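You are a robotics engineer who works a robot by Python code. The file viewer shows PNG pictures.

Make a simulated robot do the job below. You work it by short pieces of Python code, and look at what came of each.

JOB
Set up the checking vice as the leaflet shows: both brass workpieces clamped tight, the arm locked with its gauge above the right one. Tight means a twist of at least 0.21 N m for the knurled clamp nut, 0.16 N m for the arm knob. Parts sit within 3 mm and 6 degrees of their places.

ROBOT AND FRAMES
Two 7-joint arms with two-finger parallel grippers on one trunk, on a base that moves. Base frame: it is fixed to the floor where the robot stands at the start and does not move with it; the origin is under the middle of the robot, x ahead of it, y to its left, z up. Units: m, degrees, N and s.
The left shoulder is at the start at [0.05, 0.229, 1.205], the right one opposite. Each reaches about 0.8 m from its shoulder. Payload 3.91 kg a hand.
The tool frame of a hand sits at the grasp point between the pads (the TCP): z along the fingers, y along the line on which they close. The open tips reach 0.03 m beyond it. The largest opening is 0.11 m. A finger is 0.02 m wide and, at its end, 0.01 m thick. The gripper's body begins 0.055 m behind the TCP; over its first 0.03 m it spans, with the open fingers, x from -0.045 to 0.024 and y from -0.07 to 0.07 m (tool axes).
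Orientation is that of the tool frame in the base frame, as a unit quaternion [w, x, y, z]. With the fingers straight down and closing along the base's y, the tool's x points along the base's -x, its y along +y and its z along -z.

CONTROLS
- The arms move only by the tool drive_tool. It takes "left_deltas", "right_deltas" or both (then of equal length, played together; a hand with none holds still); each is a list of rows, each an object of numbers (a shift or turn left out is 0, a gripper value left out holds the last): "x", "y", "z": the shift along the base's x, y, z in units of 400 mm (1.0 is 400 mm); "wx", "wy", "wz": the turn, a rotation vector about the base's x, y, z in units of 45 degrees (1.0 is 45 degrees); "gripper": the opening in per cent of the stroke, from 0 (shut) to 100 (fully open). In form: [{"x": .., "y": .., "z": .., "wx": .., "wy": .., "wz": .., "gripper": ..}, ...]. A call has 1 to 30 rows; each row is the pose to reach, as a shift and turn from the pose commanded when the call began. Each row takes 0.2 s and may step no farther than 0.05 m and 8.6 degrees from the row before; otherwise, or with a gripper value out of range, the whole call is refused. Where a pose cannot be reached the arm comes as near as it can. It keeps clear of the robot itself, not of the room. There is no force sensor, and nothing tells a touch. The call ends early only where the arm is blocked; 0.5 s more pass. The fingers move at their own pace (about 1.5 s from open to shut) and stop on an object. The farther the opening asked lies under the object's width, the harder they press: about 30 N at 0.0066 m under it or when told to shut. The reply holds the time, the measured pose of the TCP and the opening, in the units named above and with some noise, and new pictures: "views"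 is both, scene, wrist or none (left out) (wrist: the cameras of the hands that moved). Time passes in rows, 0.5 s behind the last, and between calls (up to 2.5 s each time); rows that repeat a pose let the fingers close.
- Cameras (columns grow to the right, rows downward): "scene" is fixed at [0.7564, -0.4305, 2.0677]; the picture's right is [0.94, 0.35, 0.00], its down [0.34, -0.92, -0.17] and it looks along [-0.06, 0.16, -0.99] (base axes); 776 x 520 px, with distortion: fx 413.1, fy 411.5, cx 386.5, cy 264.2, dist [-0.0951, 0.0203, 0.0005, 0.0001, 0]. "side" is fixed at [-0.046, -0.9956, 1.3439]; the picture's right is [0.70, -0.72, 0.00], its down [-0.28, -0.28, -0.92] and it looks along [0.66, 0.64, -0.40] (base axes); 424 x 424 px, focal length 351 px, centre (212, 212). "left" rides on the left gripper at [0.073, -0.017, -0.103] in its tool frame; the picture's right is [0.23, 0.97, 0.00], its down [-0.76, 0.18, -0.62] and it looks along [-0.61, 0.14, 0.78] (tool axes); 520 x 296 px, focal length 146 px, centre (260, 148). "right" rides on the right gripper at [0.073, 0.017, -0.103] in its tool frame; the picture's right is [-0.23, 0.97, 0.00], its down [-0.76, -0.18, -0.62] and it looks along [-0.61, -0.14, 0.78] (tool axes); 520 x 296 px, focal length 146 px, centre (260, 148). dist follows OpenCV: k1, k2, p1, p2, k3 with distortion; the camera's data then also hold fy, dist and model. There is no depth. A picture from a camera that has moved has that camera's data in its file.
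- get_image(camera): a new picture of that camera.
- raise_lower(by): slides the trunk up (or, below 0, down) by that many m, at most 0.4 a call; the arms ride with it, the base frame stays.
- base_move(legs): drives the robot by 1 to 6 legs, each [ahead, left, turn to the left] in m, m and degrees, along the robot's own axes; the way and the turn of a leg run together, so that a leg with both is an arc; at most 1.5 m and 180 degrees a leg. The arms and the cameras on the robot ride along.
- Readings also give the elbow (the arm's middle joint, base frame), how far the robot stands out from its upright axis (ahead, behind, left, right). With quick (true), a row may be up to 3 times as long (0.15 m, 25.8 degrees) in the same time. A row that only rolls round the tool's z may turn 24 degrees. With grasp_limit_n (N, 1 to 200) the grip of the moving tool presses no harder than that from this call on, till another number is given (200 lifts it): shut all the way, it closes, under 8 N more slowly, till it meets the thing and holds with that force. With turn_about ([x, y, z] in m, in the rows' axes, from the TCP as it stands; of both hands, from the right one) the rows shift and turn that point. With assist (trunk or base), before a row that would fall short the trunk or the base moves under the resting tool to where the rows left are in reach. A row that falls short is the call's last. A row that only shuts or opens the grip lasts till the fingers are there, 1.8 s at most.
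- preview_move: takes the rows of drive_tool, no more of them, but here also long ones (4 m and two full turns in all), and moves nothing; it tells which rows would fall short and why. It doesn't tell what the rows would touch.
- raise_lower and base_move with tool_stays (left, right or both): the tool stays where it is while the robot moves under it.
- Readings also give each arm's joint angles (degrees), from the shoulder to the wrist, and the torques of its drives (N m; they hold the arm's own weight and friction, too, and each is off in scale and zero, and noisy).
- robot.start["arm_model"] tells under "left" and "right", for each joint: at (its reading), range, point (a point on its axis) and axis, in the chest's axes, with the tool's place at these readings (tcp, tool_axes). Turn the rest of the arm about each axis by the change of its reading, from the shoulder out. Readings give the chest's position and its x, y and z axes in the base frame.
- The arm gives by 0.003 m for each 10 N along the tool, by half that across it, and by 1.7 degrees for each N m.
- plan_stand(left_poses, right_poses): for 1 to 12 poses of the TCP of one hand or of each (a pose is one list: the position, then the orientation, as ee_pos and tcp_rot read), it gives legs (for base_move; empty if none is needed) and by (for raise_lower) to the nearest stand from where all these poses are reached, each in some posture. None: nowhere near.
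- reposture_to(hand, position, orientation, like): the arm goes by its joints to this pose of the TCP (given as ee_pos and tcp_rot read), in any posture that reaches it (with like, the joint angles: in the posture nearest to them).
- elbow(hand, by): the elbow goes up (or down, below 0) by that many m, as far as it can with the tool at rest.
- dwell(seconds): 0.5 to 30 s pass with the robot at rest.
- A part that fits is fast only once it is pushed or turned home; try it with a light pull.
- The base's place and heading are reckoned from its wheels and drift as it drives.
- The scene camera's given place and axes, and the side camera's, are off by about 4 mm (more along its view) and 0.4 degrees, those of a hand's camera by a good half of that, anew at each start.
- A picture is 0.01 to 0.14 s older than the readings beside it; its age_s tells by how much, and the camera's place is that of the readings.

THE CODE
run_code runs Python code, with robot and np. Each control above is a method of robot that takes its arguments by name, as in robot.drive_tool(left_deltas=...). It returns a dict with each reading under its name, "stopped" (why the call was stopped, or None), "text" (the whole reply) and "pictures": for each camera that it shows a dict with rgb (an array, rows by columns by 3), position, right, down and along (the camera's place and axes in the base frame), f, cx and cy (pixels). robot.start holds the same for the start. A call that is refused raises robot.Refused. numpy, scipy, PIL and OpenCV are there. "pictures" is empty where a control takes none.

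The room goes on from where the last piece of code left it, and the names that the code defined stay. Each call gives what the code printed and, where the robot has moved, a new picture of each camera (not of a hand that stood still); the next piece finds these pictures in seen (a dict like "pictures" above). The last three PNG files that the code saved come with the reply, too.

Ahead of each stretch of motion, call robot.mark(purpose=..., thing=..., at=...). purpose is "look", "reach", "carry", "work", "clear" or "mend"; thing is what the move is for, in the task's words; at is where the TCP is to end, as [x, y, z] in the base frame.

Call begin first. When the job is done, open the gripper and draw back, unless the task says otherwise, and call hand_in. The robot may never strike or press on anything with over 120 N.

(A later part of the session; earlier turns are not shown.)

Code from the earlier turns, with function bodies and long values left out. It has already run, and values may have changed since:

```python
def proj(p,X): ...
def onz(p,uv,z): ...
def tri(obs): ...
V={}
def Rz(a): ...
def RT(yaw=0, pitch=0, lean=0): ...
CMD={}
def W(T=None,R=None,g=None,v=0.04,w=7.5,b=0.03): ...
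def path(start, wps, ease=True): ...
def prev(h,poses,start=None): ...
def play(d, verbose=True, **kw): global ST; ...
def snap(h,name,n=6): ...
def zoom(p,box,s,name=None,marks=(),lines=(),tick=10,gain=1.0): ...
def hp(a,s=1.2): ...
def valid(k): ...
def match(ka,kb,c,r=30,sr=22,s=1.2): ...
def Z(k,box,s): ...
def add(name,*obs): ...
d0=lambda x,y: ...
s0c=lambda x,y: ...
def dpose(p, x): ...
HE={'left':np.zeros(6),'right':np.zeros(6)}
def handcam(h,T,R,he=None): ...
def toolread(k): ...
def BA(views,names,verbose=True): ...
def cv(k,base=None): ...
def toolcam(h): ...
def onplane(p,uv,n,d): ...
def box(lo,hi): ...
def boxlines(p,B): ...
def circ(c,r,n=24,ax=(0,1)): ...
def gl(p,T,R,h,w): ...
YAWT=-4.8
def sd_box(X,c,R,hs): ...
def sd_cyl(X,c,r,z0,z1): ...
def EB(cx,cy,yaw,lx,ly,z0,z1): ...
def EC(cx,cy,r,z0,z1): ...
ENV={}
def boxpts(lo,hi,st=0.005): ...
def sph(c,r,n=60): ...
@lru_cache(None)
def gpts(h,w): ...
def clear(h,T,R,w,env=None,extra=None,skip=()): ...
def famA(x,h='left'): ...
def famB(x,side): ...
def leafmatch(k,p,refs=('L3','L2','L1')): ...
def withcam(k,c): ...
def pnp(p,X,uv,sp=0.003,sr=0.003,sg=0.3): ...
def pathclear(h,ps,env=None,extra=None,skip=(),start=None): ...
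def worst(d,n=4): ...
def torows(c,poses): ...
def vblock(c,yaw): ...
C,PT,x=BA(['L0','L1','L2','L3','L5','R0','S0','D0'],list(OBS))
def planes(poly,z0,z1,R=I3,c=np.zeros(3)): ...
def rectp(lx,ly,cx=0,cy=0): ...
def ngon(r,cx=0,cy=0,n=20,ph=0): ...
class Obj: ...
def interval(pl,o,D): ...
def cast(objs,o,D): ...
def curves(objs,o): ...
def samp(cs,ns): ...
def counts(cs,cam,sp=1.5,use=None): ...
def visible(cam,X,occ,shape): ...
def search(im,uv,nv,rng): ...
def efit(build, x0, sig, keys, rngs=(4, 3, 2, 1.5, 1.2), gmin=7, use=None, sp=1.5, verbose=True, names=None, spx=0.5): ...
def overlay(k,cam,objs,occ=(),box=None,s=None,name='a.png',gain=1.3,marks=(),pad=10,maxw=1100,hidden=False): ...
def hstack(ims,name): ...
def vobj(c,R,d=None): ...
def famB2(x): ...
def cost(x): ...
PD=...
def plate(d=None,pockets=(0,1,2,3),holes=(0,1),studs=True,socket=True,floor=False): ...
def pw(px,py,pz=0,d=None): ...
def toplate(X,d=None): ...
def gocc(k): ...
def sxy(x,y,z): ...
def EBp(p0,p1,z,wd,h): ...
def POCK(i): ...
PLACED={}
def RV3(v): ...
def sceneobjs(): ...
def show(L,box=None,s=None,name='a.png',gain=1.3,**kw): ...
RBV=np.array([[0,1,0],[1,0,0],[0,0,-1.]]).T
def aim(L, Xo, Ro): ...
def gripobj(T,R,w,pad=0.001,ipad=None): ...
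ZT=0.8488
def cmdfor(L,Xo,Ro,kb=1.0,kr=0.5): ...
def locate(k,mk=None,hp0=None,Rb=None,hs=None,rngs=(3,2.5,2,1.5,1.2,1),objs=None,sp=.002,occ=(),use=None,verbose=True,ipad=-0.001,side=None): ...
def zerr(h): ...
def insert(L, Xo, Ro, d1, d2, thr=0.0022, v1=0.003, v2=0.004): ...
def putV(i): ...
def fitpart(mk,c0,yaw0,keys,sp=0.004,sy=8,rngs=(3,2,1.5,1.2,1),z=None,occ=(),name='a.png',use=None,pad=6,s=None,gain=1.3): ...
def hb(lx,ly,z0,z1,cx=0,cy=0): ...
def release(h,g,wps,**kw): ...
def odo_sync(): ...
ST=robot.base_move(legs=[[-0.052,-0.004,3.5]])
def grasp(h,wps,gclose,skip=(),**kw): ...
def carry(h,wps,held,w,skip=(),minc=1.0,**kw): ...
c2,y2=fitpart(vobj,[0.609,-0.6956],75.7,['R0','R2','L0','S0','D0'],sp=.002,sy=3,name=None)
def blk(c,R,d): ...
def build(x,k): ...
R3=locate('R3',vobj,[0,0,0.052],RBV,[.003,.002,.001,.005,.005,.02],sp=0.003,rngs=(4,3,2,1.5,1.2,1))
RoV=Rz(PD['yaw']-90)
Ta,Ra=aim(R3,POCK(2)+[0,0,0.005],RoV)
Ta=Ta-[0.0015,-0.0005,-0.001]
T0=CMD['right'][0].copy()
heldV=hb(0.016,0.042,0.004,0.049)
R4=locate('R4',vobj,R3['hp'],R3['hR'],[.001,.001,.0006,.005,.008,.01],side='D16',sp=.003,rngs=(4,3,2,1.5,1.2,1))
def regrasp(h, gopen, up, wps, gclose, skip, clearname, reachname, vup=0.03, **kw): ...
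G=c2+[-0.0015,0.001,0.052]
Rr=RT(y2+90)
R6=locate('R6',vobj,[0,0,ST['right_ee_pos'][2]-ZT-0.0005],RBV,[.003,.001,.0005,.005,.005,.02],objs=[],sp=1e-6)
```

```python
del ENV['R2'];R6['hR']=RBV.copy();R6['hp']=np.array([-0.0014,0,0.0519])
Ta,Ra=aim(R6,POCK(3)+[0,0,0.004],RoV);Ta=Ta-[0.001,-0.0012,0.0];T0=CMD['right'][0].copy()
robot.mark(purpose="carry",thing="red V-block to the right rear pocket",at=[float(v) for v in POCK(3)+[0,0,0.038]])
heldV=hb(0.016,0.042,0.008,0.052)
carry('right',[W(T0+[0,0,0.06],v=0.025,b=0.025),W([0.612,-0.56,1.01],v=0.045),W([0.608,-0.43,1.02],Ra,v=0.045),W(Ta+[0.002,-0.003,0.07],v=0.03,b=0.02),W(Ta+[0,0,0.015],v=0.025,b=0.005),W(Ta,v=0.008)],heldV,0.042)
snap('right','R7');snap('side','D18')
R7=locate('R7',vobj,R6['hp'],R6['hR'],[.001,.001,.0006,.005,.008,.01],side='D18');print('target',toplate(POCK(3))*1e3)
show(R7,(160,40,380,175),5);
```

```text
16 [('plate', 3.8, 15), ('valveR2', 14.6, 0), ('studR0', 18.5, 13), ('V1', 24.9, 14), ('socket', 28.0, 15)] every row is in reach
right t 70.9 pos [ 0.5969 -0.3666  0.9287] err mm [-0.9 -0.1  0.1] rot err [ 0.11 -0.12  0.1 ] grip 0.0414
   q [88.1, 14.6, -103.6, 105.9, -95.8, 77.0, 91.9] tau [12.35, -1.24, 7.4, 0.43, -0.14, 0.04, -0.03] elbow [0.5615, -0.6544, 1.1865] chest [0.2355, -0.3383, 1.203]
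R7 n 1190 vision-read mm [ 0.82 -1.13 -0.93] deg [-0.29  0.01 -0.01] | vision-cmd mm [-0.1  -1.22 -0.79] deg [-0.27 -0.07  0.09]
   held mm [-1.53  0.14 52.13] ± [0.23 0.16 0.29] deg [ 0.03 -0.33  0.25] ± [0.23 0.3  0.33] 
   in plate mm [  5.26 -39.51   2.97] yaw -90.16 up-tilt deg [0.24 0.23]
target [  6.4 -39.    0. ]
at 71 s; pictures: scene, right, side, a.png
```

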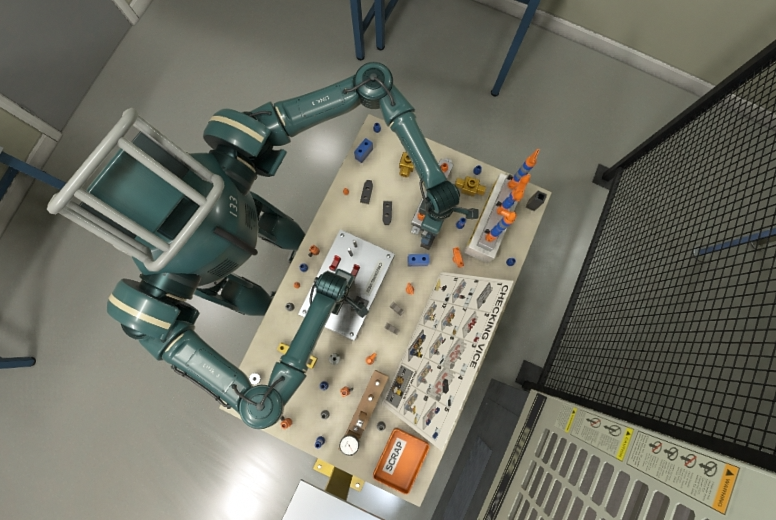

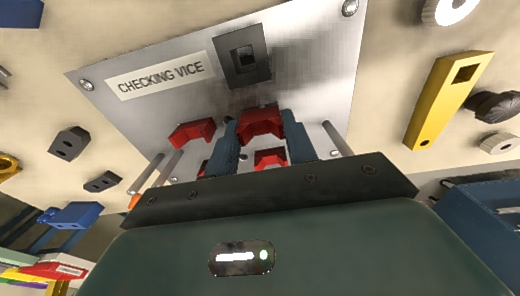

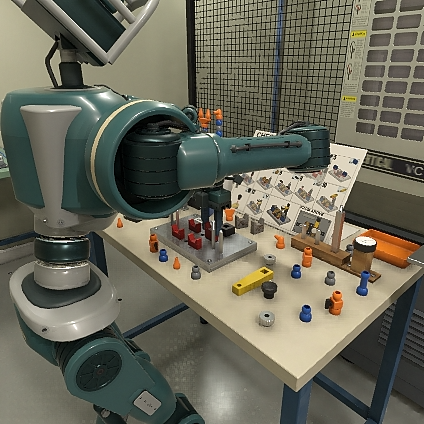

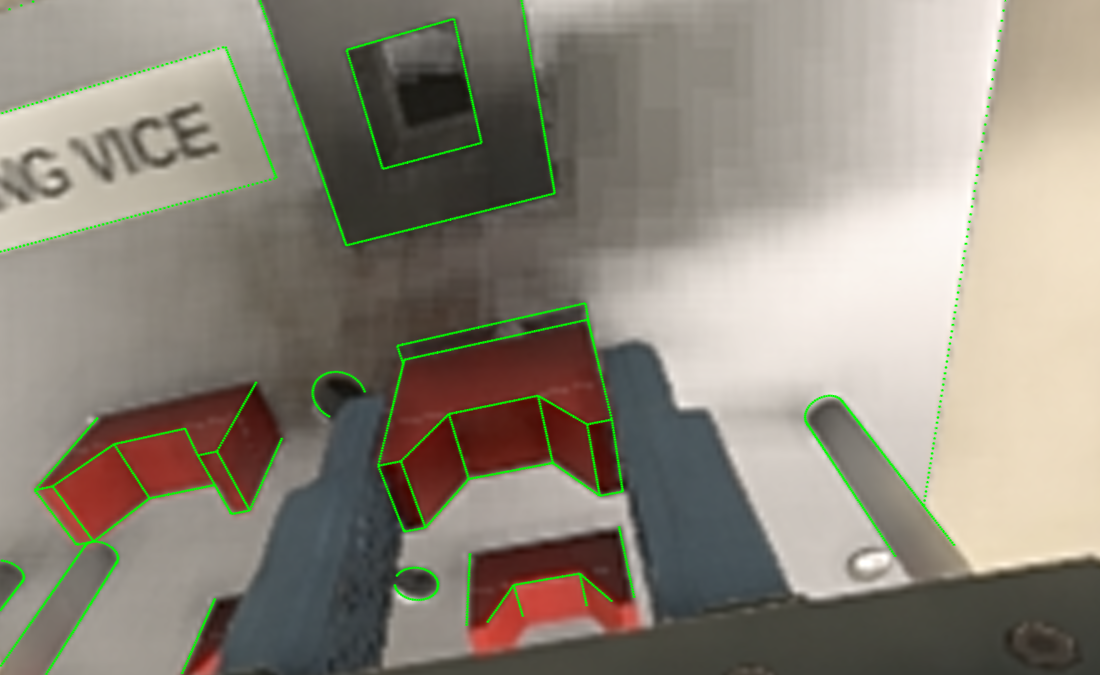

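```python
robot.mark(purpose="work",thing="press red V-block into the right rear pocket",at=[float(v) for v in POCK(3)+[0,0,0.038]])
ok=insert(R7,POCK(3),RoV,0.005,0.0165)
snap('right','R8');snap('side','D19')
R8=locate('R8',vobj,R7['hp'],R7['hR'],[.001,.001,.001,.005,.01,.01],side='D19')
putV(3)
ks=['L8','L11','L12','L14','L15','R4','R5']
def build(x,k):
    o=Obj([PD['x'],PD['y'],PD['z']],PD['yaw']).prism(rectp(.18,.28),-.024,0,e='')
    o.bore(x[0],x[1],x[4],-x[5],0,e='tb');o.bore(x[2],x[3],x[4],-x[5],0,e='tb');return C[k],[o],gocc(k)+([PLACED['V1']] if k!='L8' else [])+([PLACED['V0']] if k[0]=='R' else [])
xh=efit(build,[-.0546,0,.0054,0,.0063,.013],[.001]*5+[.003],ks,rngs=(2,1.5,1.2,1),sp=1,names='xF yF xB yB r depth'.split())
hstack([zoom(V[k],(int(u)-14,int(v)-14,int(u)+14,int(v)+14),13,gain=1.2) for k in('L14','L15','R4','R5') for u,v in [proj(C[k],pw(.0054,0))]],'a.png')
hstack([zoom(V['D0'],(285,198,395,290),8,gain=1.2),zoom(V['L0'],(10,70,160,130),5,gain=1.2)],'b.png')
```

```text
right t 72.0 pos [ 0.5979 -0.3659  0.9197] err mm [-0.9  0.4 -0.9] rot err [-0.07  0.3   0.01] grip 0.0414
   q [87.3, 14.2, -104.2, 105.1, -96.6, 76.4, 91.5] tau [14.09, 0.12, 7.73, 0.24, -0.58, -0.24, 0.04] elbow [0.56, -0.6553, 1.1825] chest [0.2354, -0.3383, 1.2029]
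right t 73.0 pos [ 0.5977 -0.3666  0.9114] err mm [-1.1 -0.3  2.3] rot err [0.04 0.18 0.12] grip 0.0414
   q [86.3, 14.1, -104.9, 104.4, -97.5, 75.6, 91.2] tau [12.34, 0.01, 5.91, -1.88, -1.38, -0.24, -0.02] elbow [0.5641, -0.6569, 1.1788] chest [0.2336, -0.3366, 1.2011]
short by 0.0021678451529645315
R8 n 1118 vision-read mm [ 1.23 -0.49 -0.45] deg [-0.23  0.09 -0.01] | vision-cmd mm [ 0.17 -0.81  1.85] deg [-0.24  0.29  0.19]
   held mm [-1.58  0.17 52.09] ± [0.33 0.2  0.35] deg [ 0.02 -0.02  0.05] ± [0.26 0.46 0.35] 
   in plate mm [  6.3 -38.7 -13.8] yaw -89.91 up-tilt deg [0.34 0.11]
fit {'L8': (41, 0.2), 'L11': (56, 0.23), 'L12': (70, 0.2), 'L14': (92, 0.11), 'L15': (91, 0.13), 'R4': (92, 0.19), 'R5': (92, 0.2)}
  xF -0.0547±0.0001, yF 0.0002726±9.3e-05, xB 0.0053629±4.1e-05, yB 0.00012382±4.4e-05, r 0.0065312±3.2e-05, depth 0.012705±0.00019
at 73 s; pictures: scene, right, side, a.png, b.png
```

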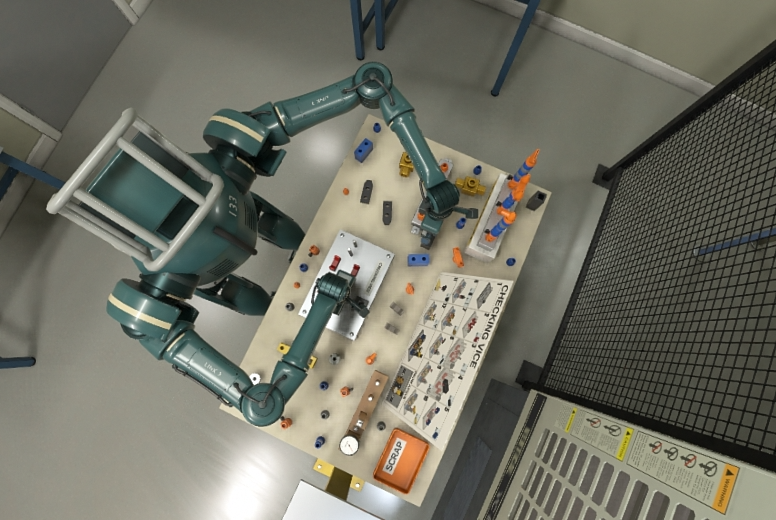

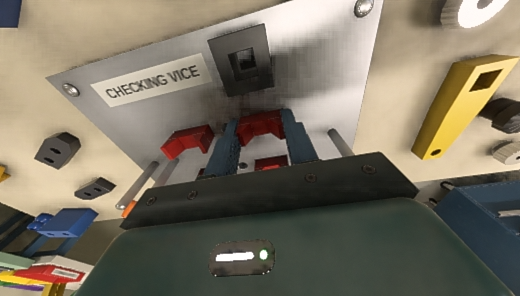

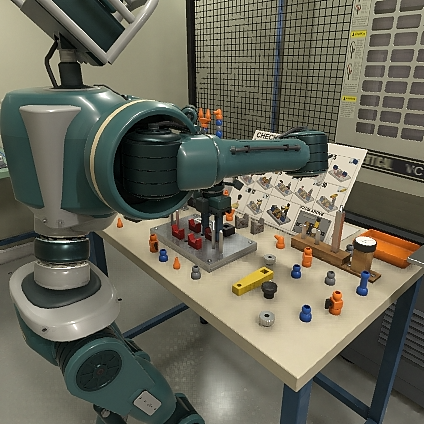

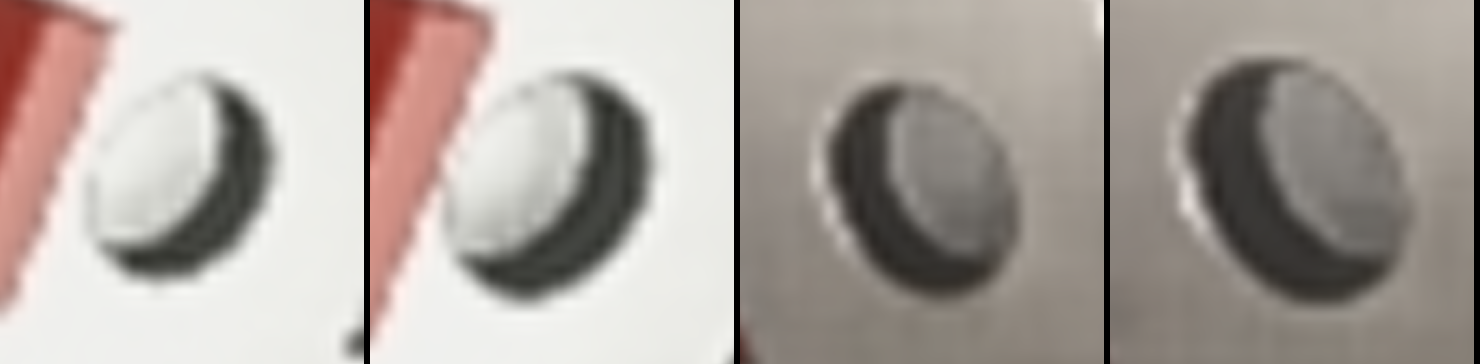

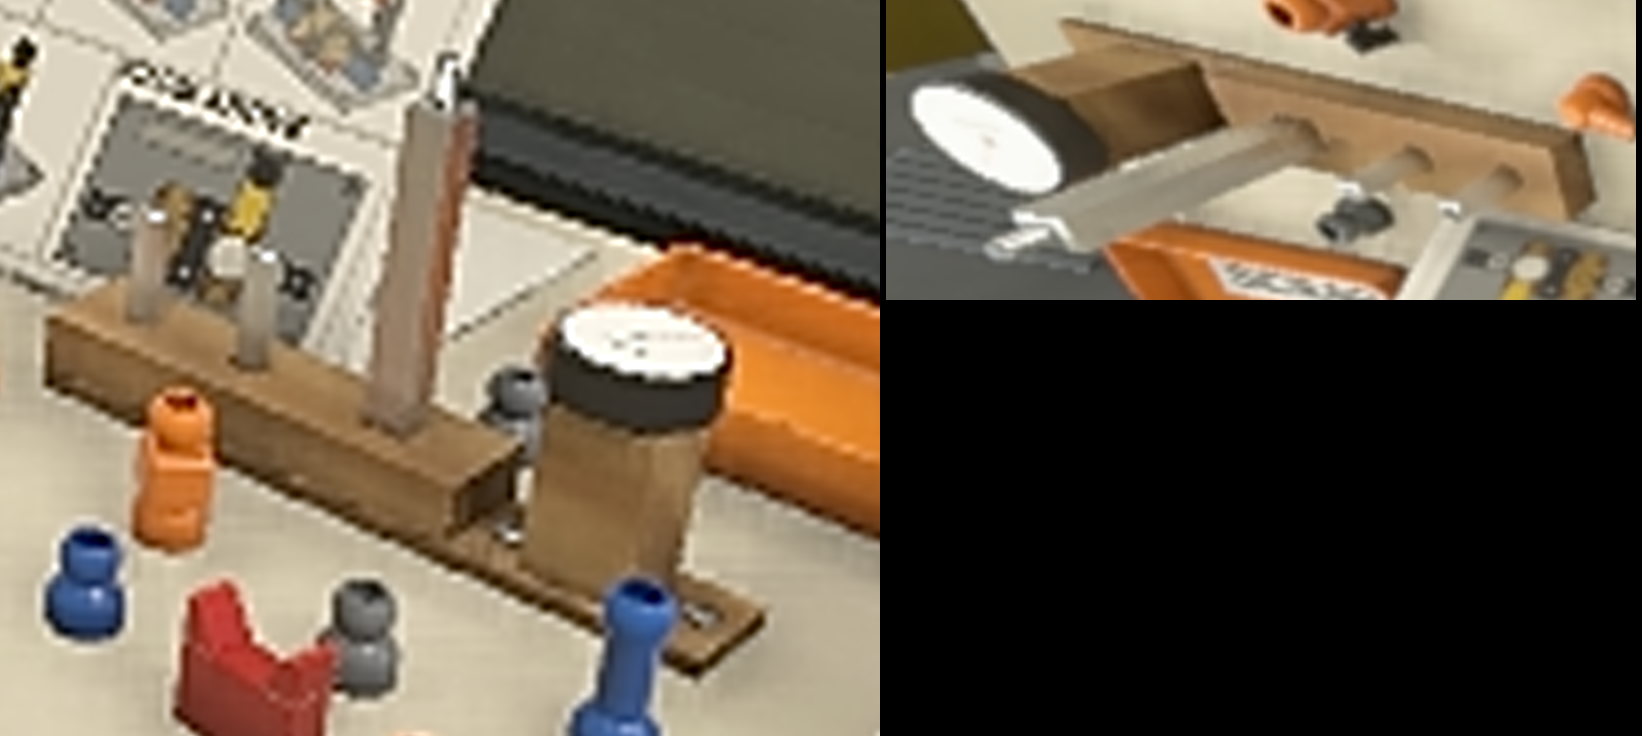

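```python
PD['hr']=0.0065
def plate(d=None,pockets=(0,1,2,3),holes=(0,1),studs=True,socket=True,floor=False):
    d=d or PD;o=Obj([d['x'],d['y'],d['z']],d['yaw'])
    o.prism(rectp(d['Lx'],d['Ly']),-d['Th'],0,tag='P')
    for i,(a,b) in enumerate([(-1,1),(1,1),(-1,-1),(1,-1)]):
        if i in pockets: o.cut(rectp(d['pw'],d['pl'],d['wl']+a*d['pd'],b*d['ps']),-d['pdep'],0,e='tb' if floor else 't',tag='K')
    for i,a in enumerate((-1,1)):
        if i in holes: o.bore(d['wl']+a*0.030,0,d['hr'],-0.013,0,tag='H')
    o.loop(rectp(d['lbw'],d['lbl'],d['lbx'],d['lby']),0.0002,tag='L')
    if studs:
        for b in(-1,1):
            o.cyl(d['wl'],b*d['s1'],d['sr'],0,d['h1']-0.005,e='bv',tag='S');o.cyl(d['wl'],b*d['s2'],d['sr'],0,d['h2']-0.005,e='bv',tag='S')
    if socket:
        o.prism(rectp(d['ko'],d['ko'],d['kx'],-d['ps']),0,d['kh'],tag='C')
        if 'post' not in PLACED: o.cut(rectp(d['ki'],d['ki'],d['kx'],-d['ps']),0,d['kh'],tag='I')
    return o
def HOLE(i): return pw(PD['wl']+(-0.03,0.03)[i],0.0001)
dz=Z('D0',(285,198),8);lz=Z('L0',(10-886/5,70),5)
def T3(*o): return tri([(C[k],uv) for k,uv in o])
print('pin1 top',T3(dz(155,214),lz(1450,207),s0c(502,835)));print('pin2 top',T3(dz(266,256),lz(1349,188),s0c(481,880)))
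print('pin1 base',T3(dz(143,318),lz(1508,182)));print('pin2 base',T3(dz(252,362),lz(1417,158)))
print('post top',T3(dz(451,60),lz(992,250),s0c(448,959)));print('post sq',T3(dz(441,108),lz(1045,226)));print('post base',T3(dz(398,418),lz(1297,133)))
print('gauge',T3(dz(643,340),lz(987,134),s0c(417,1020)))
def build(x,k):
    o=Obj();o.cyl(x[0],x[1],x[4],0.878,0.917,e='v');o.cyl(x[2],x[3],x[4],0.878,0.917,e='v')
    p_=Obj([x[5],x[6],0],x[7]);p_.prism(rectp(x[8],x[8]),0.878,x[9],e='tv');p_.cyl(0,0,0.004,x[9],1.005,e='v')
    g=Obj();g.cyl(x[10],x[11],x[12],x[13],x[14])
    return C[k],[o,p_,g],gocc(k)
xq=efit(build,[.7751,-.5603,.771,-.6042,.006,.7663,-.6609,-5,.016,.99,.759,-.734,.025,.924,.94],[.002]*4+[.0005,.002,.002,3,.001,.004,.002,.002,.002,.003,.003],['L0','D0','R0','R2','S0'],rngs=(2,1.5,1.2,1),sp=1,names='x1 y1 x2 y2 r px py pw a zt gx gy gr g0 g1'.split())
hstack([overlay(k,*build(xq,k),name=None,pad=6,maxw=700) for k in('D0','L0')],'a.png')
```

```text
pin1 top (array([ 0.7746, -0.5608,  0.9205]), [array([-0.1, -0. ]), array([0.3, 0.2]), array([-0.2,  0.1])])
pin2 top (array([ 0.7708, -0.6052,  0.921 ]), [array([-0.2, -0.1]), array([0.4, 0.1]), array([-0.2,  0.3])])
pin1 base (array([ 0.7772, -0.5605,  0.8792]), [array([ 0.3, -0.3]), array([ 0.3, -0.4])])
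pin2 base (array([ 0.7717, -0.6053,  0.8793]), [array([-0.,  0.]), array([-0.,  0.])])
post top (array([ 0.766 , -0.6606,  1.0103]), [array([ 0. , -0.1]), array([0.5, 0. ]), array([-0.2,  0.1])])
post sq (array([ 0.7645, -0.6601,  0.9934]), [array([-0.1,  0.2]), array([-0.2,  0.2])])
post base (array([ 0.7665, -0.661 ,  0.8807]), [array([-0.1,  0.1]), array([-0.1,  0.1])])
gauge (array([ 0.7588, -0.7348,  0.9396]), [array([-0.5,  0.4]), array([0.1, 0.7]), array([-0.3,  0.2])])
fit {'L0': (352, 0.21), 'D0': (282, 0.16), 'R0': (168, 0.21), 'R2': (164, 0.28), 'S0': (144, 0.34)}
  x1 0.77512±0.00045, y1 -0.56031±0.00029, x2 0.77109±0.00033, y2 -0.60507±0.00028, r 0.0061735±0.00016, px 0.76678±0.00011, py -0.65993±0.00011, pw -3.9933±0.73, a 0.015957±0.00013, zt 0.99332±0.00023, gx 0.7598±0.00014, gy -0.73423±0.00015, gr 0.023691±9.2e-05, g0 0.92038±0.00026, g1 0.94061±0.00015
at 73 s; pictures: a.png
```

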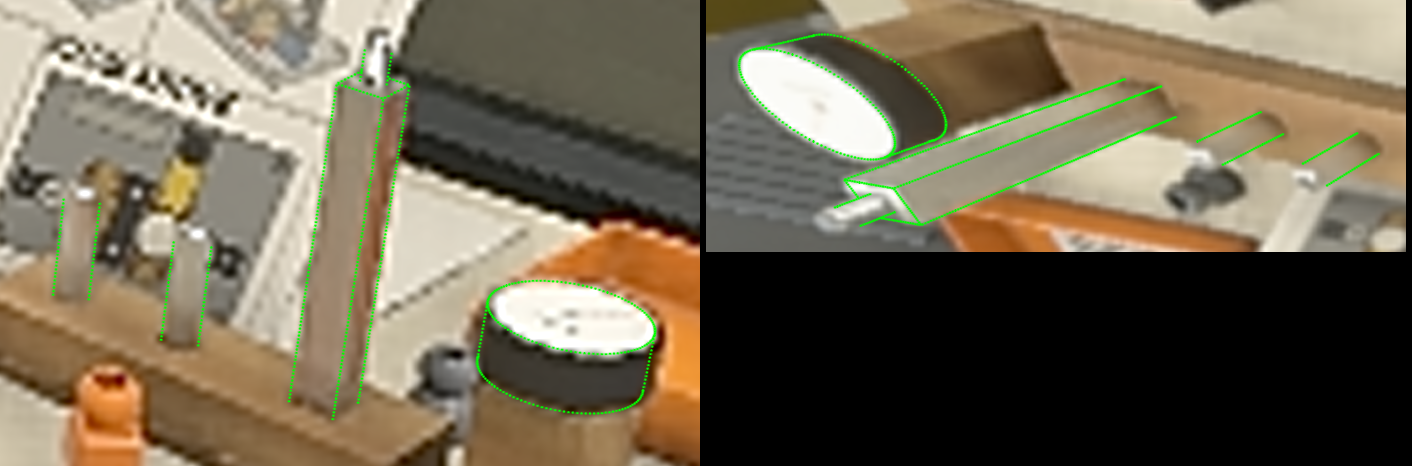

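```python
P1=np.array([0.7750,-0.5605]);P2=np.array([0.7710,-0.6051]);PO=np.array([0.7665,-0.6602])
ENV['pin1']=EC(*P1,0.006,ZT,0.921);ENV['pin2']=EC(*P2,0.006,ZT,0.921);ENV['post']=EB(*PO,-4.8,0.016,0.016,ZT,0.9935);ENV['poststub']=EC(*PO,0.004,0.99,1.011)
ENV['holder']=EB(0.7725,-0.612,YAWT,0.04,0.162,ZT,0.8795);ENV['gauge']=EC(0.7595,-0.7343,0.024,ZT,0.941)
for yw in(-60,-75,-95,-110,-125,-140,-160,-185,-230,-250,-275):
    print(yw,'pin1',worst(clear('right',np.r_[P1,0.926],RT(yw),0.03,skip=('pin1','table','holder')),2),'pin2',worst(clear('right',np.r_[P2,0.926],RT(yw),0.03,skip=('pin1','pin2','table','holder')),2),
      'hole',worst(clear('right',HOLE(0)+[0,0,0.047],RT(yw),0.022,skip=('table','plate')),2))
```

```text
-60 pin1 [('pin2', 20.6), ('elb', 28.2)] pin2 [('post', 3.7), ('poststub', 10.5)] hole [('V0', 0.6), ('V2', 0.7)]
-75 pin1 [('elb', 23.2), ('pin2', 26.0)] pin2 [('post', -0.8), ('poststub', 3.2)] hole [('V2', 4.1), ('V0', 4.7)]
-95 pin1 [('elb', 16.0), ('pin2', 31.8)] pin2 [('post', 2.3), ('poststub', 6.7)] hole [('V0', 8.2), ('V2', 8.3)]
-110 pin1 [('elb', 12.9), ('pin2', 27.5)] pin2 [('post', -0.6), ('poststub', 4.7)] hole [('V0', 5.4), ('V2', 5.7)]
-125 pin1 [('elb', 12.7), ('pin2', 22.8)] pin2 [('post', 0.1), ('poststub', 7.3)] hole [('V0', 1.2), ('V2', 2.4)]
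-140 pin1 [('elb', 14.2), ('pin2', 16.1)] pin2 [('post', 4.5), ('poststub', 11.1)] hole [('V0', -1.2), ('V2', -0.3)]
-160 pin1 [('pin2', 8.4), ('elb', 12.5)] pin2 [('post', -6.2), ('poststub', -1.6)] hole [('V0', -5.4), ('V2', -5.2)]
-185 pin1 [('pin2', 9.3), ('elb', 15.8)] pin2 [('post', -6.7), ('poststub', -2.7)] hole [('V0', -3.1), ('V2', -2.9)]
-230 pin1 [('pin2', 15.9), ('elb', 30.8)] pin2 [('post', 4.9), ('poststub', 11.6)] hole [('V2', -1.2), ('V0', -0.5)]
-250 pin1 [('poststub', 18.4), ('pin2', 24.5)] pin2 [('post', 15.9), ('poststub', 21.5)] hole [('V2', 2.6), ('V0', 3.9)]
-275 pin1 [('elb', 16.0), ('poststub', 19.2)] pin2 [('poststub', 22.0), ('post', 23.3)] hole [('V0', 8.2), ('V2', 8.3)]
at 73 s; pictures: none, as the robot has not moved
```

```python
RP=RT(-95)
r=regrasp('right',52,0.10,[W([0.70,-0.48,1.02],RT(-125),g=35,v=0.04,w=8.2),W(np.r_[P1,0.965]+[-0.005,0.005,0.025],RP,g=28,v=0.03,w=8.2,b=0.012),W(np.r_[P1,0.965],v=0.012)],None,('V3','plate'),"red V-block in the right rear pocket","dowel pin (first)")
snap('right','R9');C['R9']=handcam('right',*toolread('R9'))
def build(x,k):
    o=Obj();o.cyl(x[0],x[1],x[4],0.8795,x[5],e='vb');o.cyl(x[2],x[3],x[4],0.8795,x[5],e='vb');return C[k],[o],gocc(k)
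overlay('R9',*build([*P1,*P2,0.006,0.918],'R9'),box=(190,30,330,175),s=7);
```

```text
19 [('studR0', 11.9, 0), ('V1', 14.7, 0), ('pin1', 16.9, 18), ('socket', 27.9, 0), ('studR1', 34.3, 0)] every row is in reach
right t 78.5 pos [ 0.7778 -0.5597  0.965 ] err mm [2.8 0.8 0. ] rot err [-0.08  0.08  0.06] grip 0.0309
   q [88.2, 28.9, -96.4, 72.1, -89.2, 82.7, -47.0] tau [15.82, -0.75, 7.36, -0.3, -0.06, 0.09, 0.01] elbow [0.5313, -0.7278, 1.1943] chest [0.2343, -0.3368, 1.2047]
at 79 s; pictures: scene, right, side, a.png
```

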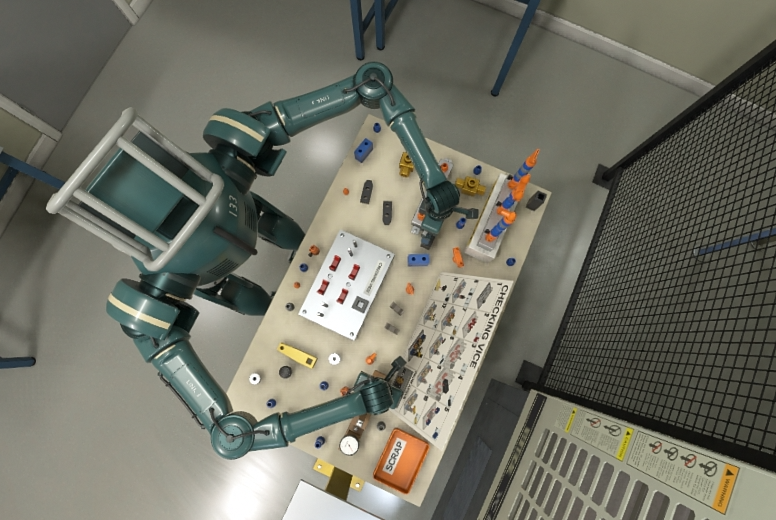

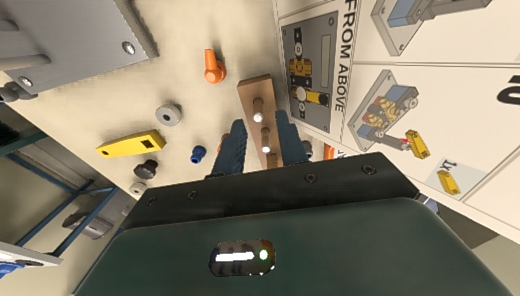

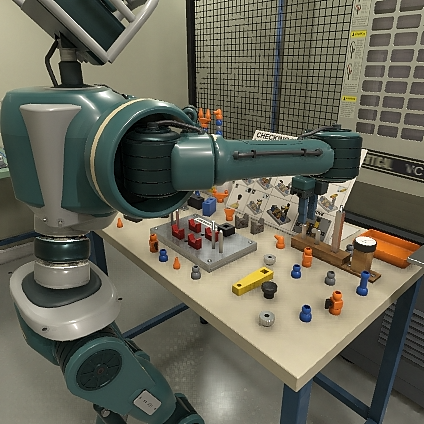

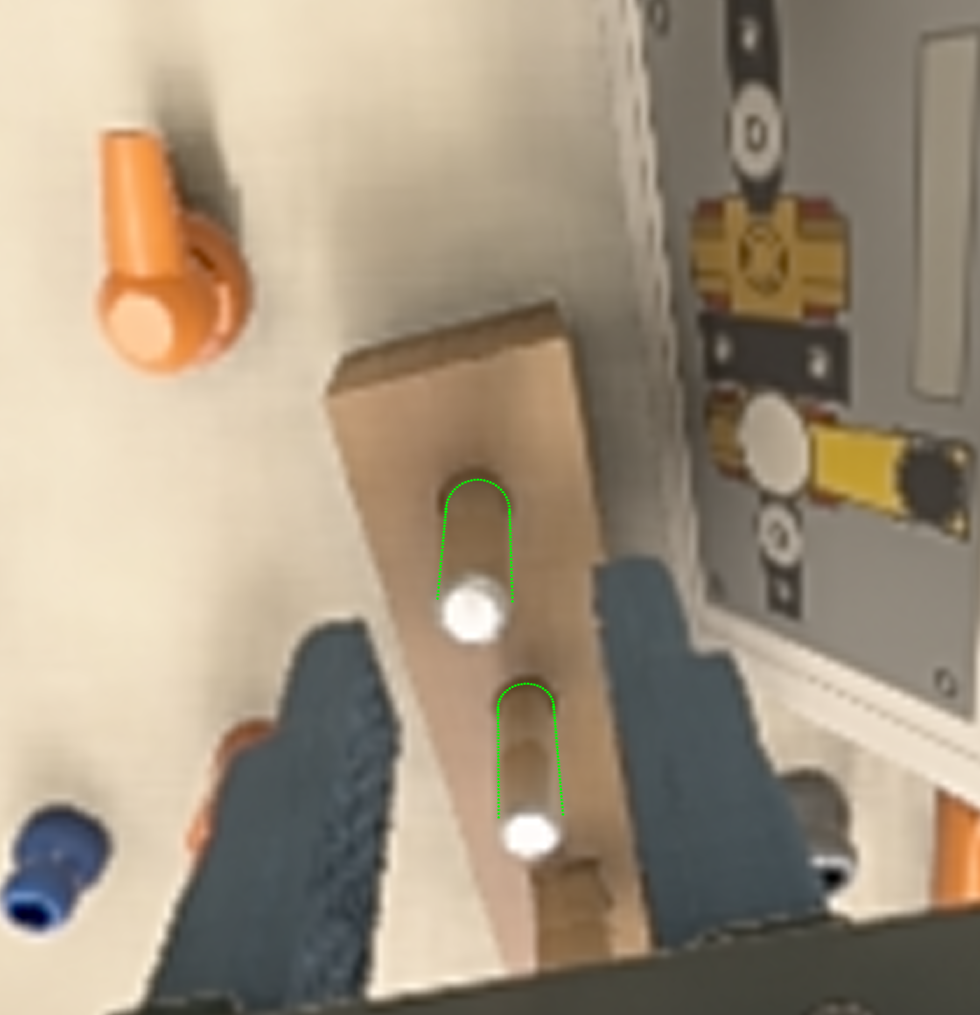

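```python
t1=onz(C['R9'],(257.3,117.3),0.921);t2=onz(C['R9'],(265.8,149.2),0.921);print(t1,t2)
P1=(P1+t1[:2])/2;P2=(P2+t2[:2])/2
G=np.r_[P1-[0.0008,0],0.927]
robot.mark(purpose="reach",thing="dowel pin (first)",at=[float(v) for v in G])
r=grasp('right',[W(G+[0,0,0.012],v=0.012,g=24),W(G,v=0.006)],0,skip=('pin1','holder'))
snap('right','R10');T,R=toolread('R10');C['R10']=handcam('right',T,R)
overlay('R10',*build([T[0],T[1],*P2,0.006,0.918],'R10'),box=(215,70,305,175),s=8);
```

```text
[ 0.7747 -0.5601  0.921 ] [ 0.7706 -0.6064  0.921 ]
6 [('elb', 16.6, 5), ('pin2', 31.0, 4), ('leaflet', 36.2, 5), ('post', 47.2, 4), ('valveR1', 50.6, 4)] every row is in reach
right t 80.7 pos [ 0.7743 -0.5594  0.9276] err mm [0.3 0.9 0.6] rot err [0.09 0.24 0.06] grip 0.0111
   q [84.6, 28.3, -97.6, 71.2, -91.2, 79.1, -47.0] tau [16.07, -0.4, 6.54, -0.24, -0.08, 0.07, 0.01] elbow [0.5331, -0.7239, 1.1753] chest [0.2343, -0.3367, 1.2047]
at 81 s; pictures: scene, right, side, a.png
```

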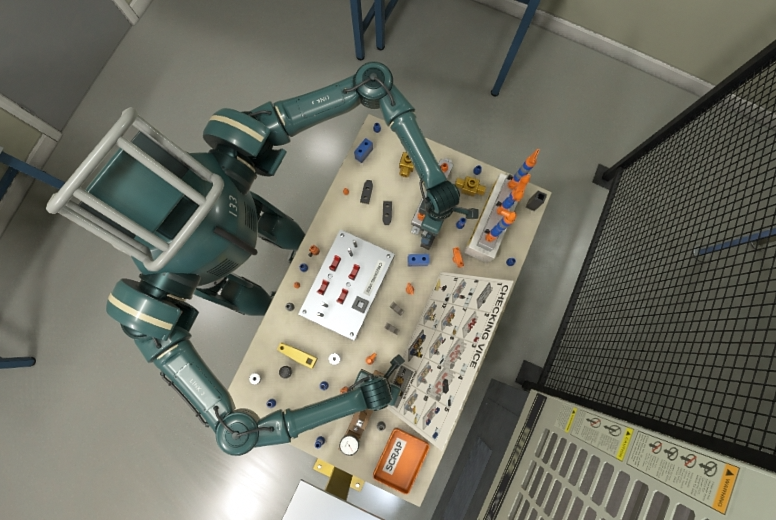

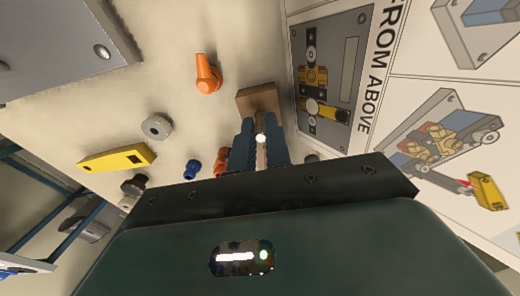

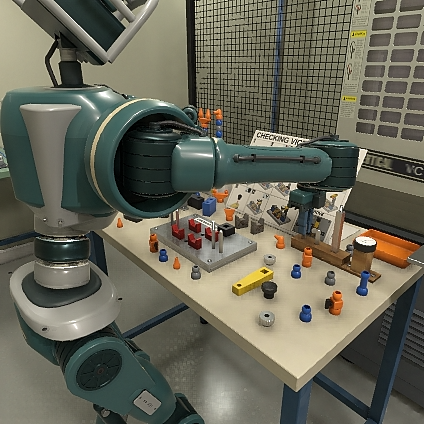

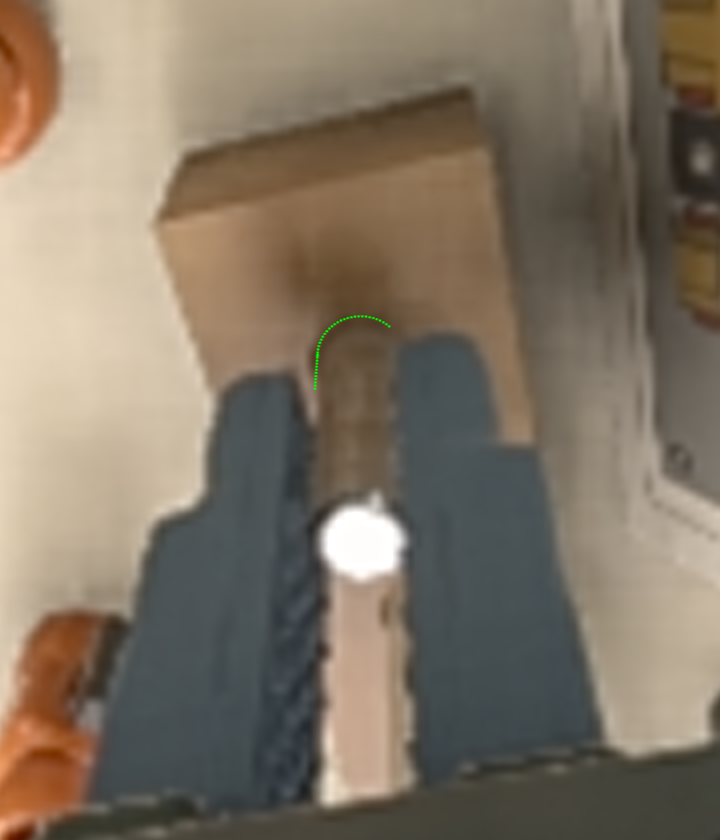

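```python
del ENV['pin1'];T0=CMD['right'][0].copy();heldP=hb(0.012,0.012,0.006,0.076)
Ta=HOLE(0)+[0,0,0.082]-np.array([0.0005,-0.001,0])
robot.mark(purpose="carry",thing="dowel pin to the front hole",at=[float(v) for v in HOLE(0)+[0,0,0.05]])
carry('right',[W(T0+[0,0,0.035],v=0.012,b=0.003),W(T0+[0,0,0.075],v=0.025,b=0.02),W([0.66,-0.40,1.015],v=0.045),W(Ta+[0.005,-0.002,0.045],v=0.04,b=0.02),W(Ta+[0,0,0.012],v=0.02,b=0.004),W(Ta,v=0.006)],heldP,0.012,skip=('holder',))
snap('right','R11');snap('side','D20')
R11=locate('R11')
hstack([zoom(V['R11'],(230,80,295,160),10,gain=1.3),zoom(V['D20'],(165,195,215,255),13,gain=1.3)],'a.png')
```

```text
18 [('plate', 5.9, 17), ('V0', 10.9, 15), ('V2', 12.5, 14), ('elb', 22.4, 0), ('V3', 26.0, 12)] every row is in reach
right t 84.8 pos [ 0.5394 -0.3237  0.9551] err mm [-0.2 -1.4  0.4] rot err [0.09 0.24 0.06] grip 0.0107
   q [88.8, 7.3, -100.4, 111.6, -94.9, 80.6, 14.5] tau [11.65, -0.96, 7.07, 0.38, -0.14, 0.07, -0.03] elbow [0.5722, -0.6201, 1.1963] chest [0.2351, -0.3367, 1.2045]
R11 n 884 vision-read mm [ 0.61 -0.3  -0.66] deg [-0.22  0.09  0.04] | vision-cmd mm [ 0.42 -1.71 -0.23] deg [-0.17  0.27  0.12]
at 85 s; pictures: scene, right, side, a.png
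```

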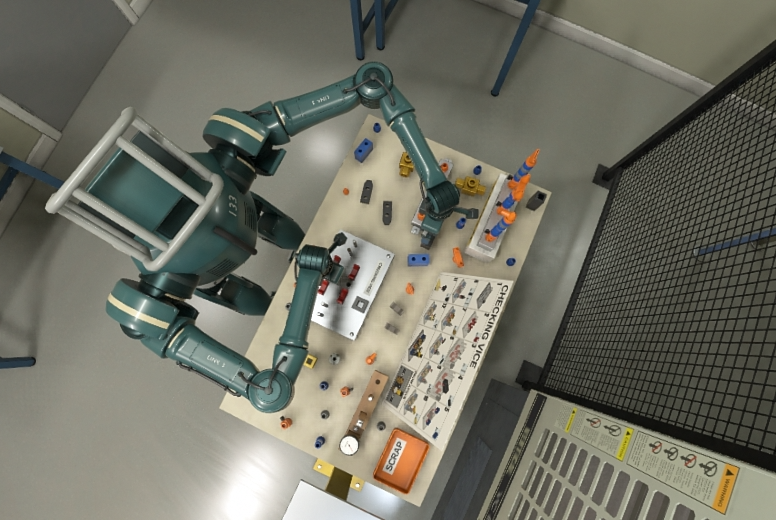

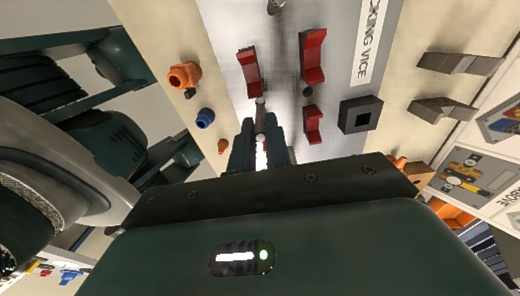

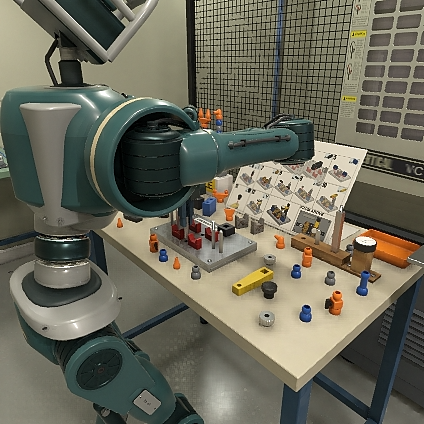

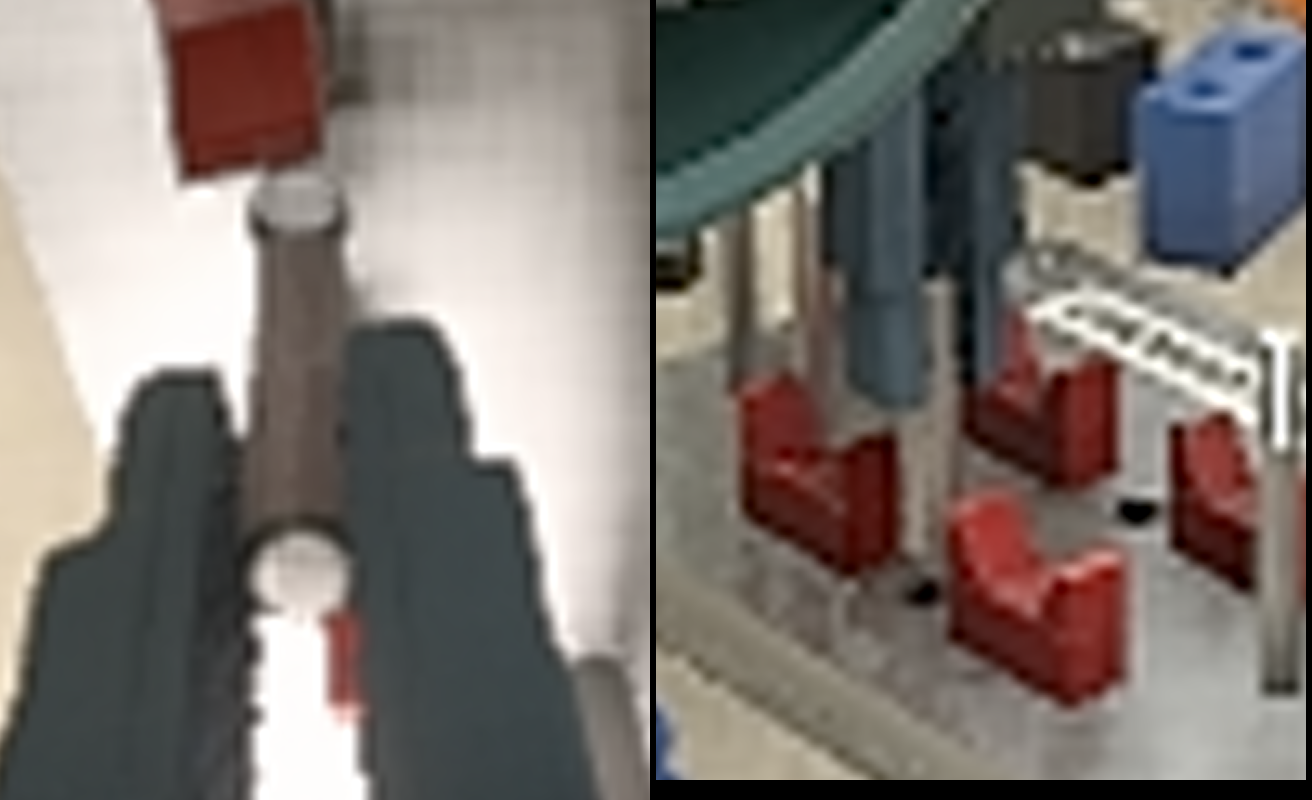

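```python
PIN=dict(r=0.006,L=0.066,c=0.002,rt=0.0045)
def pinobj(c,R,d=None):
    d=d or PIN;o=Obj(c,R);o.cyl(0,0,d['r'],d['c'],d['L']-d['c'],e='vb');o.cyl(0,0,d['rt'],0,d['L'],e='t');return o
Tt,Rt=R11['T'],R11['R'];so=sceneobjs()
def build(x,k):
    d=dict(r=x[5],L=x[4],c=0.002,rt=x[6]);Ro=Rt@RV3([0,x[3],0])@RBV;top=Tt+Rt@x[:3];o=pinobj(top-Ro[:,2]*d['L'],Ro,d)
    return (C['R11'] if k=='R11' else C['D0']),[o],[gripobj(Tt,Rt,0.012,0.0005,0.0)]+so
xn=efit(build,[0,0,0.006,0,0.066,0.006,0.0045],[.002,.001,.0007,.01,.004,.0002,.001],['R11','D20'],rngs=(2,1.5,1.2,1),sp=0.7,gmin=5,names='hx hy hz ry L r rt'.split())
o=build(xn,'R11')[1][0];print('bottom in plate',toplate(o.c)*1e3,'target',toplate(HOLE(0))*1e3)
hstack([overlay('R11',*build(xn,'R11'),box=(240,90,280,150),s=13,name=None),overlay('D20',*build(xn,'D20'),box=(172,210,202,250),s=19,name=None),zoom(V['R11'],(248,92,272,112),28,gain=1.6)],'a.png')
```

```text
fit {'R11': (104, 0.19), 'D20': (51, 0.21)}
  hx -0.00036656±0.00032, hy 0.00036268±0.00011, hz 0.0058797±0.00047, ry -0.0001185±0.0063, L 0.065294±0.00083, r 0.0057725±9.4e-05, rt 0.0052439±0.00012
bottom in plate [-54.5729  -1.2249  10.6022] target [-54.6   0.1   0. ]
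at 85 s; pictures: a.png
```

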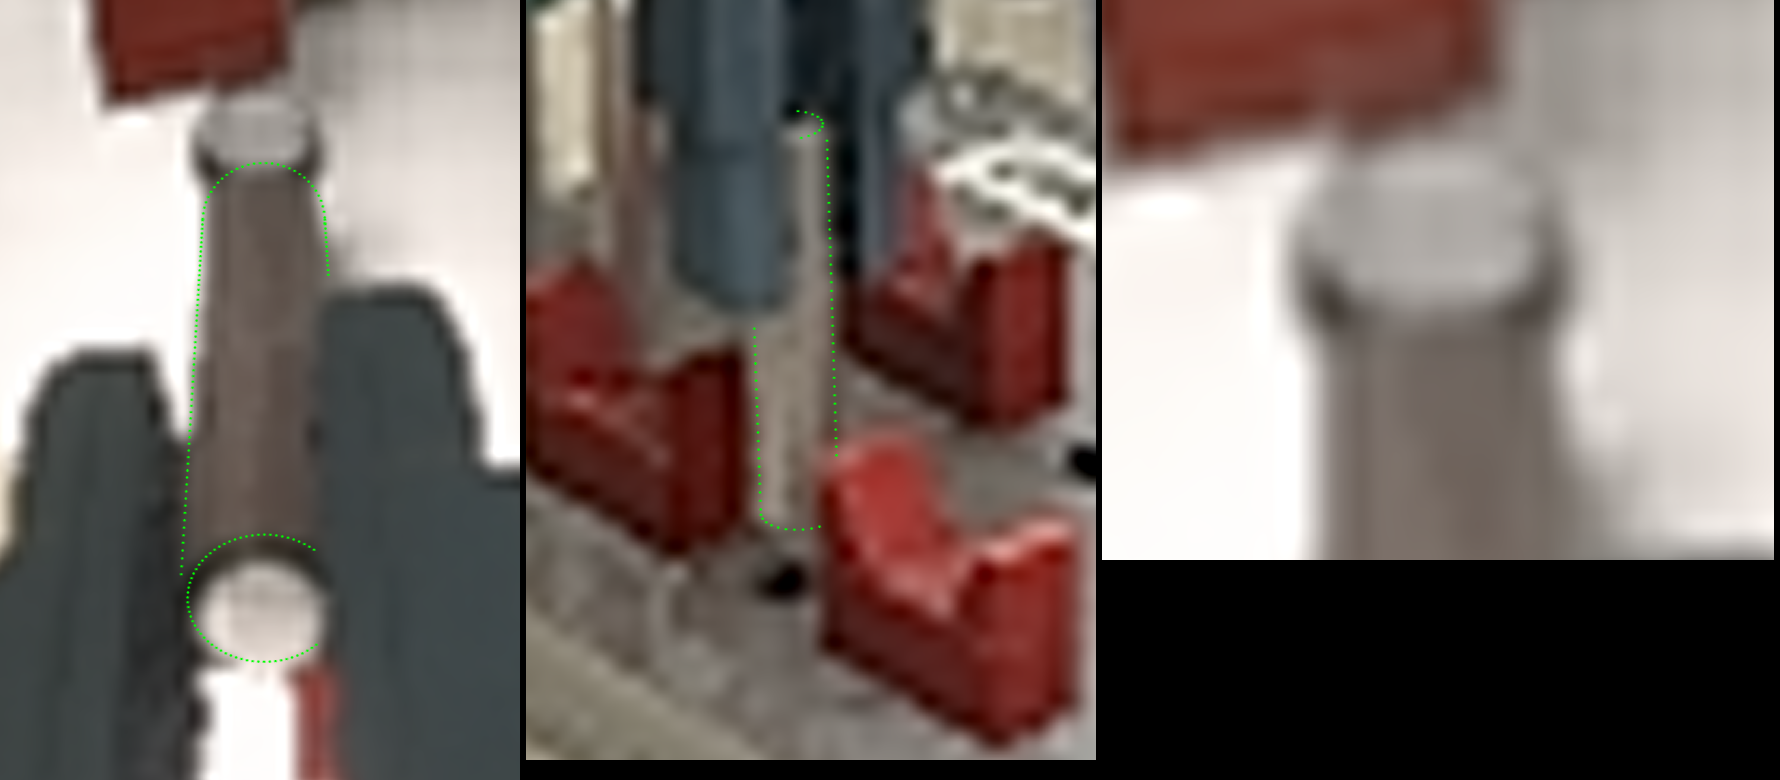

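```python
PIN=dict(r=0.0059,L=0.0655,c=0.002,rt=0.0042)
def pinobj(c,R,d=None):
    d=d or PIN;o=Obj(c,R);o.cyl(0,0,d['r'],d['c'],d['L']-d['c'],e='vbt');o.cyl(0,0,d['rt'],0,d['L'],e='t');return o
print(onplane(toolcam('right'),(260,136.9),np.array([0,0,1.]),0.006))
R11=locate('R11',pinobj,[-0.0006,0.0003,0.0715],RBV,[.001,.0005,.0007,0,.008,0],side='D20',ipad=0,rngs=(2,1.5,1.2,1))
def aimaxis(L,Xo,Rtool): # round thing: keep the tool's yaw, only set the axis upright
    Ro=Rtool@L['hR'];z=Ro[:,2];v=np.cross(z,[0,0,1.]);return RV3(v/max(np.linalg.norm(v),1e-9)*np.arcsin(np.linalg.norm(v)))@Ro
robot.mark(purpose="work",thing="press the dowel pin into the front hole",at=[float(v) for v in HOLE(0)+[0,0,0.058]])
RoP=aimaxis(R11,None,RP)
ok=insert(R11,HOLE(0),RoP,0.006,0.0165)
snap('right','R12');snap('side','D21')
R12=locate('R12',pinobj,R11['hp'],R11['hR'],[.001,.0005,.001,0,.008,0],side='D21',ipad=0,rngs=(2,1.5,1.2,1))
hstack([show(R12,(235,85,285,150),s=11,name=None),overlay('D21',*R12['b'](R12['x'],'D21'),box=(172,210,202,250),s=17,name=None)],'a.png')
```

```text
[-0.0012 -0.0001  0.006 ]
R11 n 935 vision-read mm [ 0.6  -0.29 -0.68] deg [-0.23  0.08  0.04] | vision-cmd mm [ 0.41 -1.7  -0.24] deg [-0.17  0.26  0.12]
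   held mm [-0.97  0.19 71.  ] ± [0.36 0.14 0.46] deg [0.   0.44 0.  ] ± [0.  0.3 0. ] 
   in plate mm [-54.75  -1.81  10.77] yaw 0.15 up-tilt deg [ 0.25 -0.25]
right t 86.5 pos [ 0.5397 -0.3204  0.9384] err mm [ 0.1 -0.3  0.5] rot err [-0.13  0.12  0.12] grip 0.0107
   q [87.3, 6.2, -102.3, 110.4, -96.9, 79.7, 14.8] tau [11.91, -1.26, 7.1, 0.48, -0.16, 0.08, -0.05] elbow [0.5684, -0.6093, 1.1865] chest [0.2351, -0.3366, 1.2045]
right t 87.6 pos [ 0.54   -0.3207  0.9298] err mm [ 0.4 -0.6  2.4] rot err [-0.13  0.12  0.12] grip 0.0107
   q [86.4, 6.0, -103.2, 109.8, -98.0, 79.1, 14.7] tau [10.94, -0.58, 5.76, 0.17, -0.19, -0.23, -0.09] elbow [0.5691, -0.6105, 1.1832] chest [0.2348, -0.3368, 1.2047]
short by 0.0019713709842489324
R12 n 959 vision-read mm [-0.3  -0.65 -1.07] deg [-0.28  0.01  0.04] | vision-cmd mm [ 0.08 -1.28  1.34] deg [-0.44  0.07  0.23]
   held mm [-0.62 -0.02 70.39] ± [0.53 0.22 0.55] deg [ 0.   -0.06  0.  ] ± [0.  0.4 0. ] 
   in plate mm [-55.05   0.42 -14.31] yaw 0.20 up-tilt deg [-0.09  0.4 ]
at 88 s; pictures: scene, right, side, a.png
```

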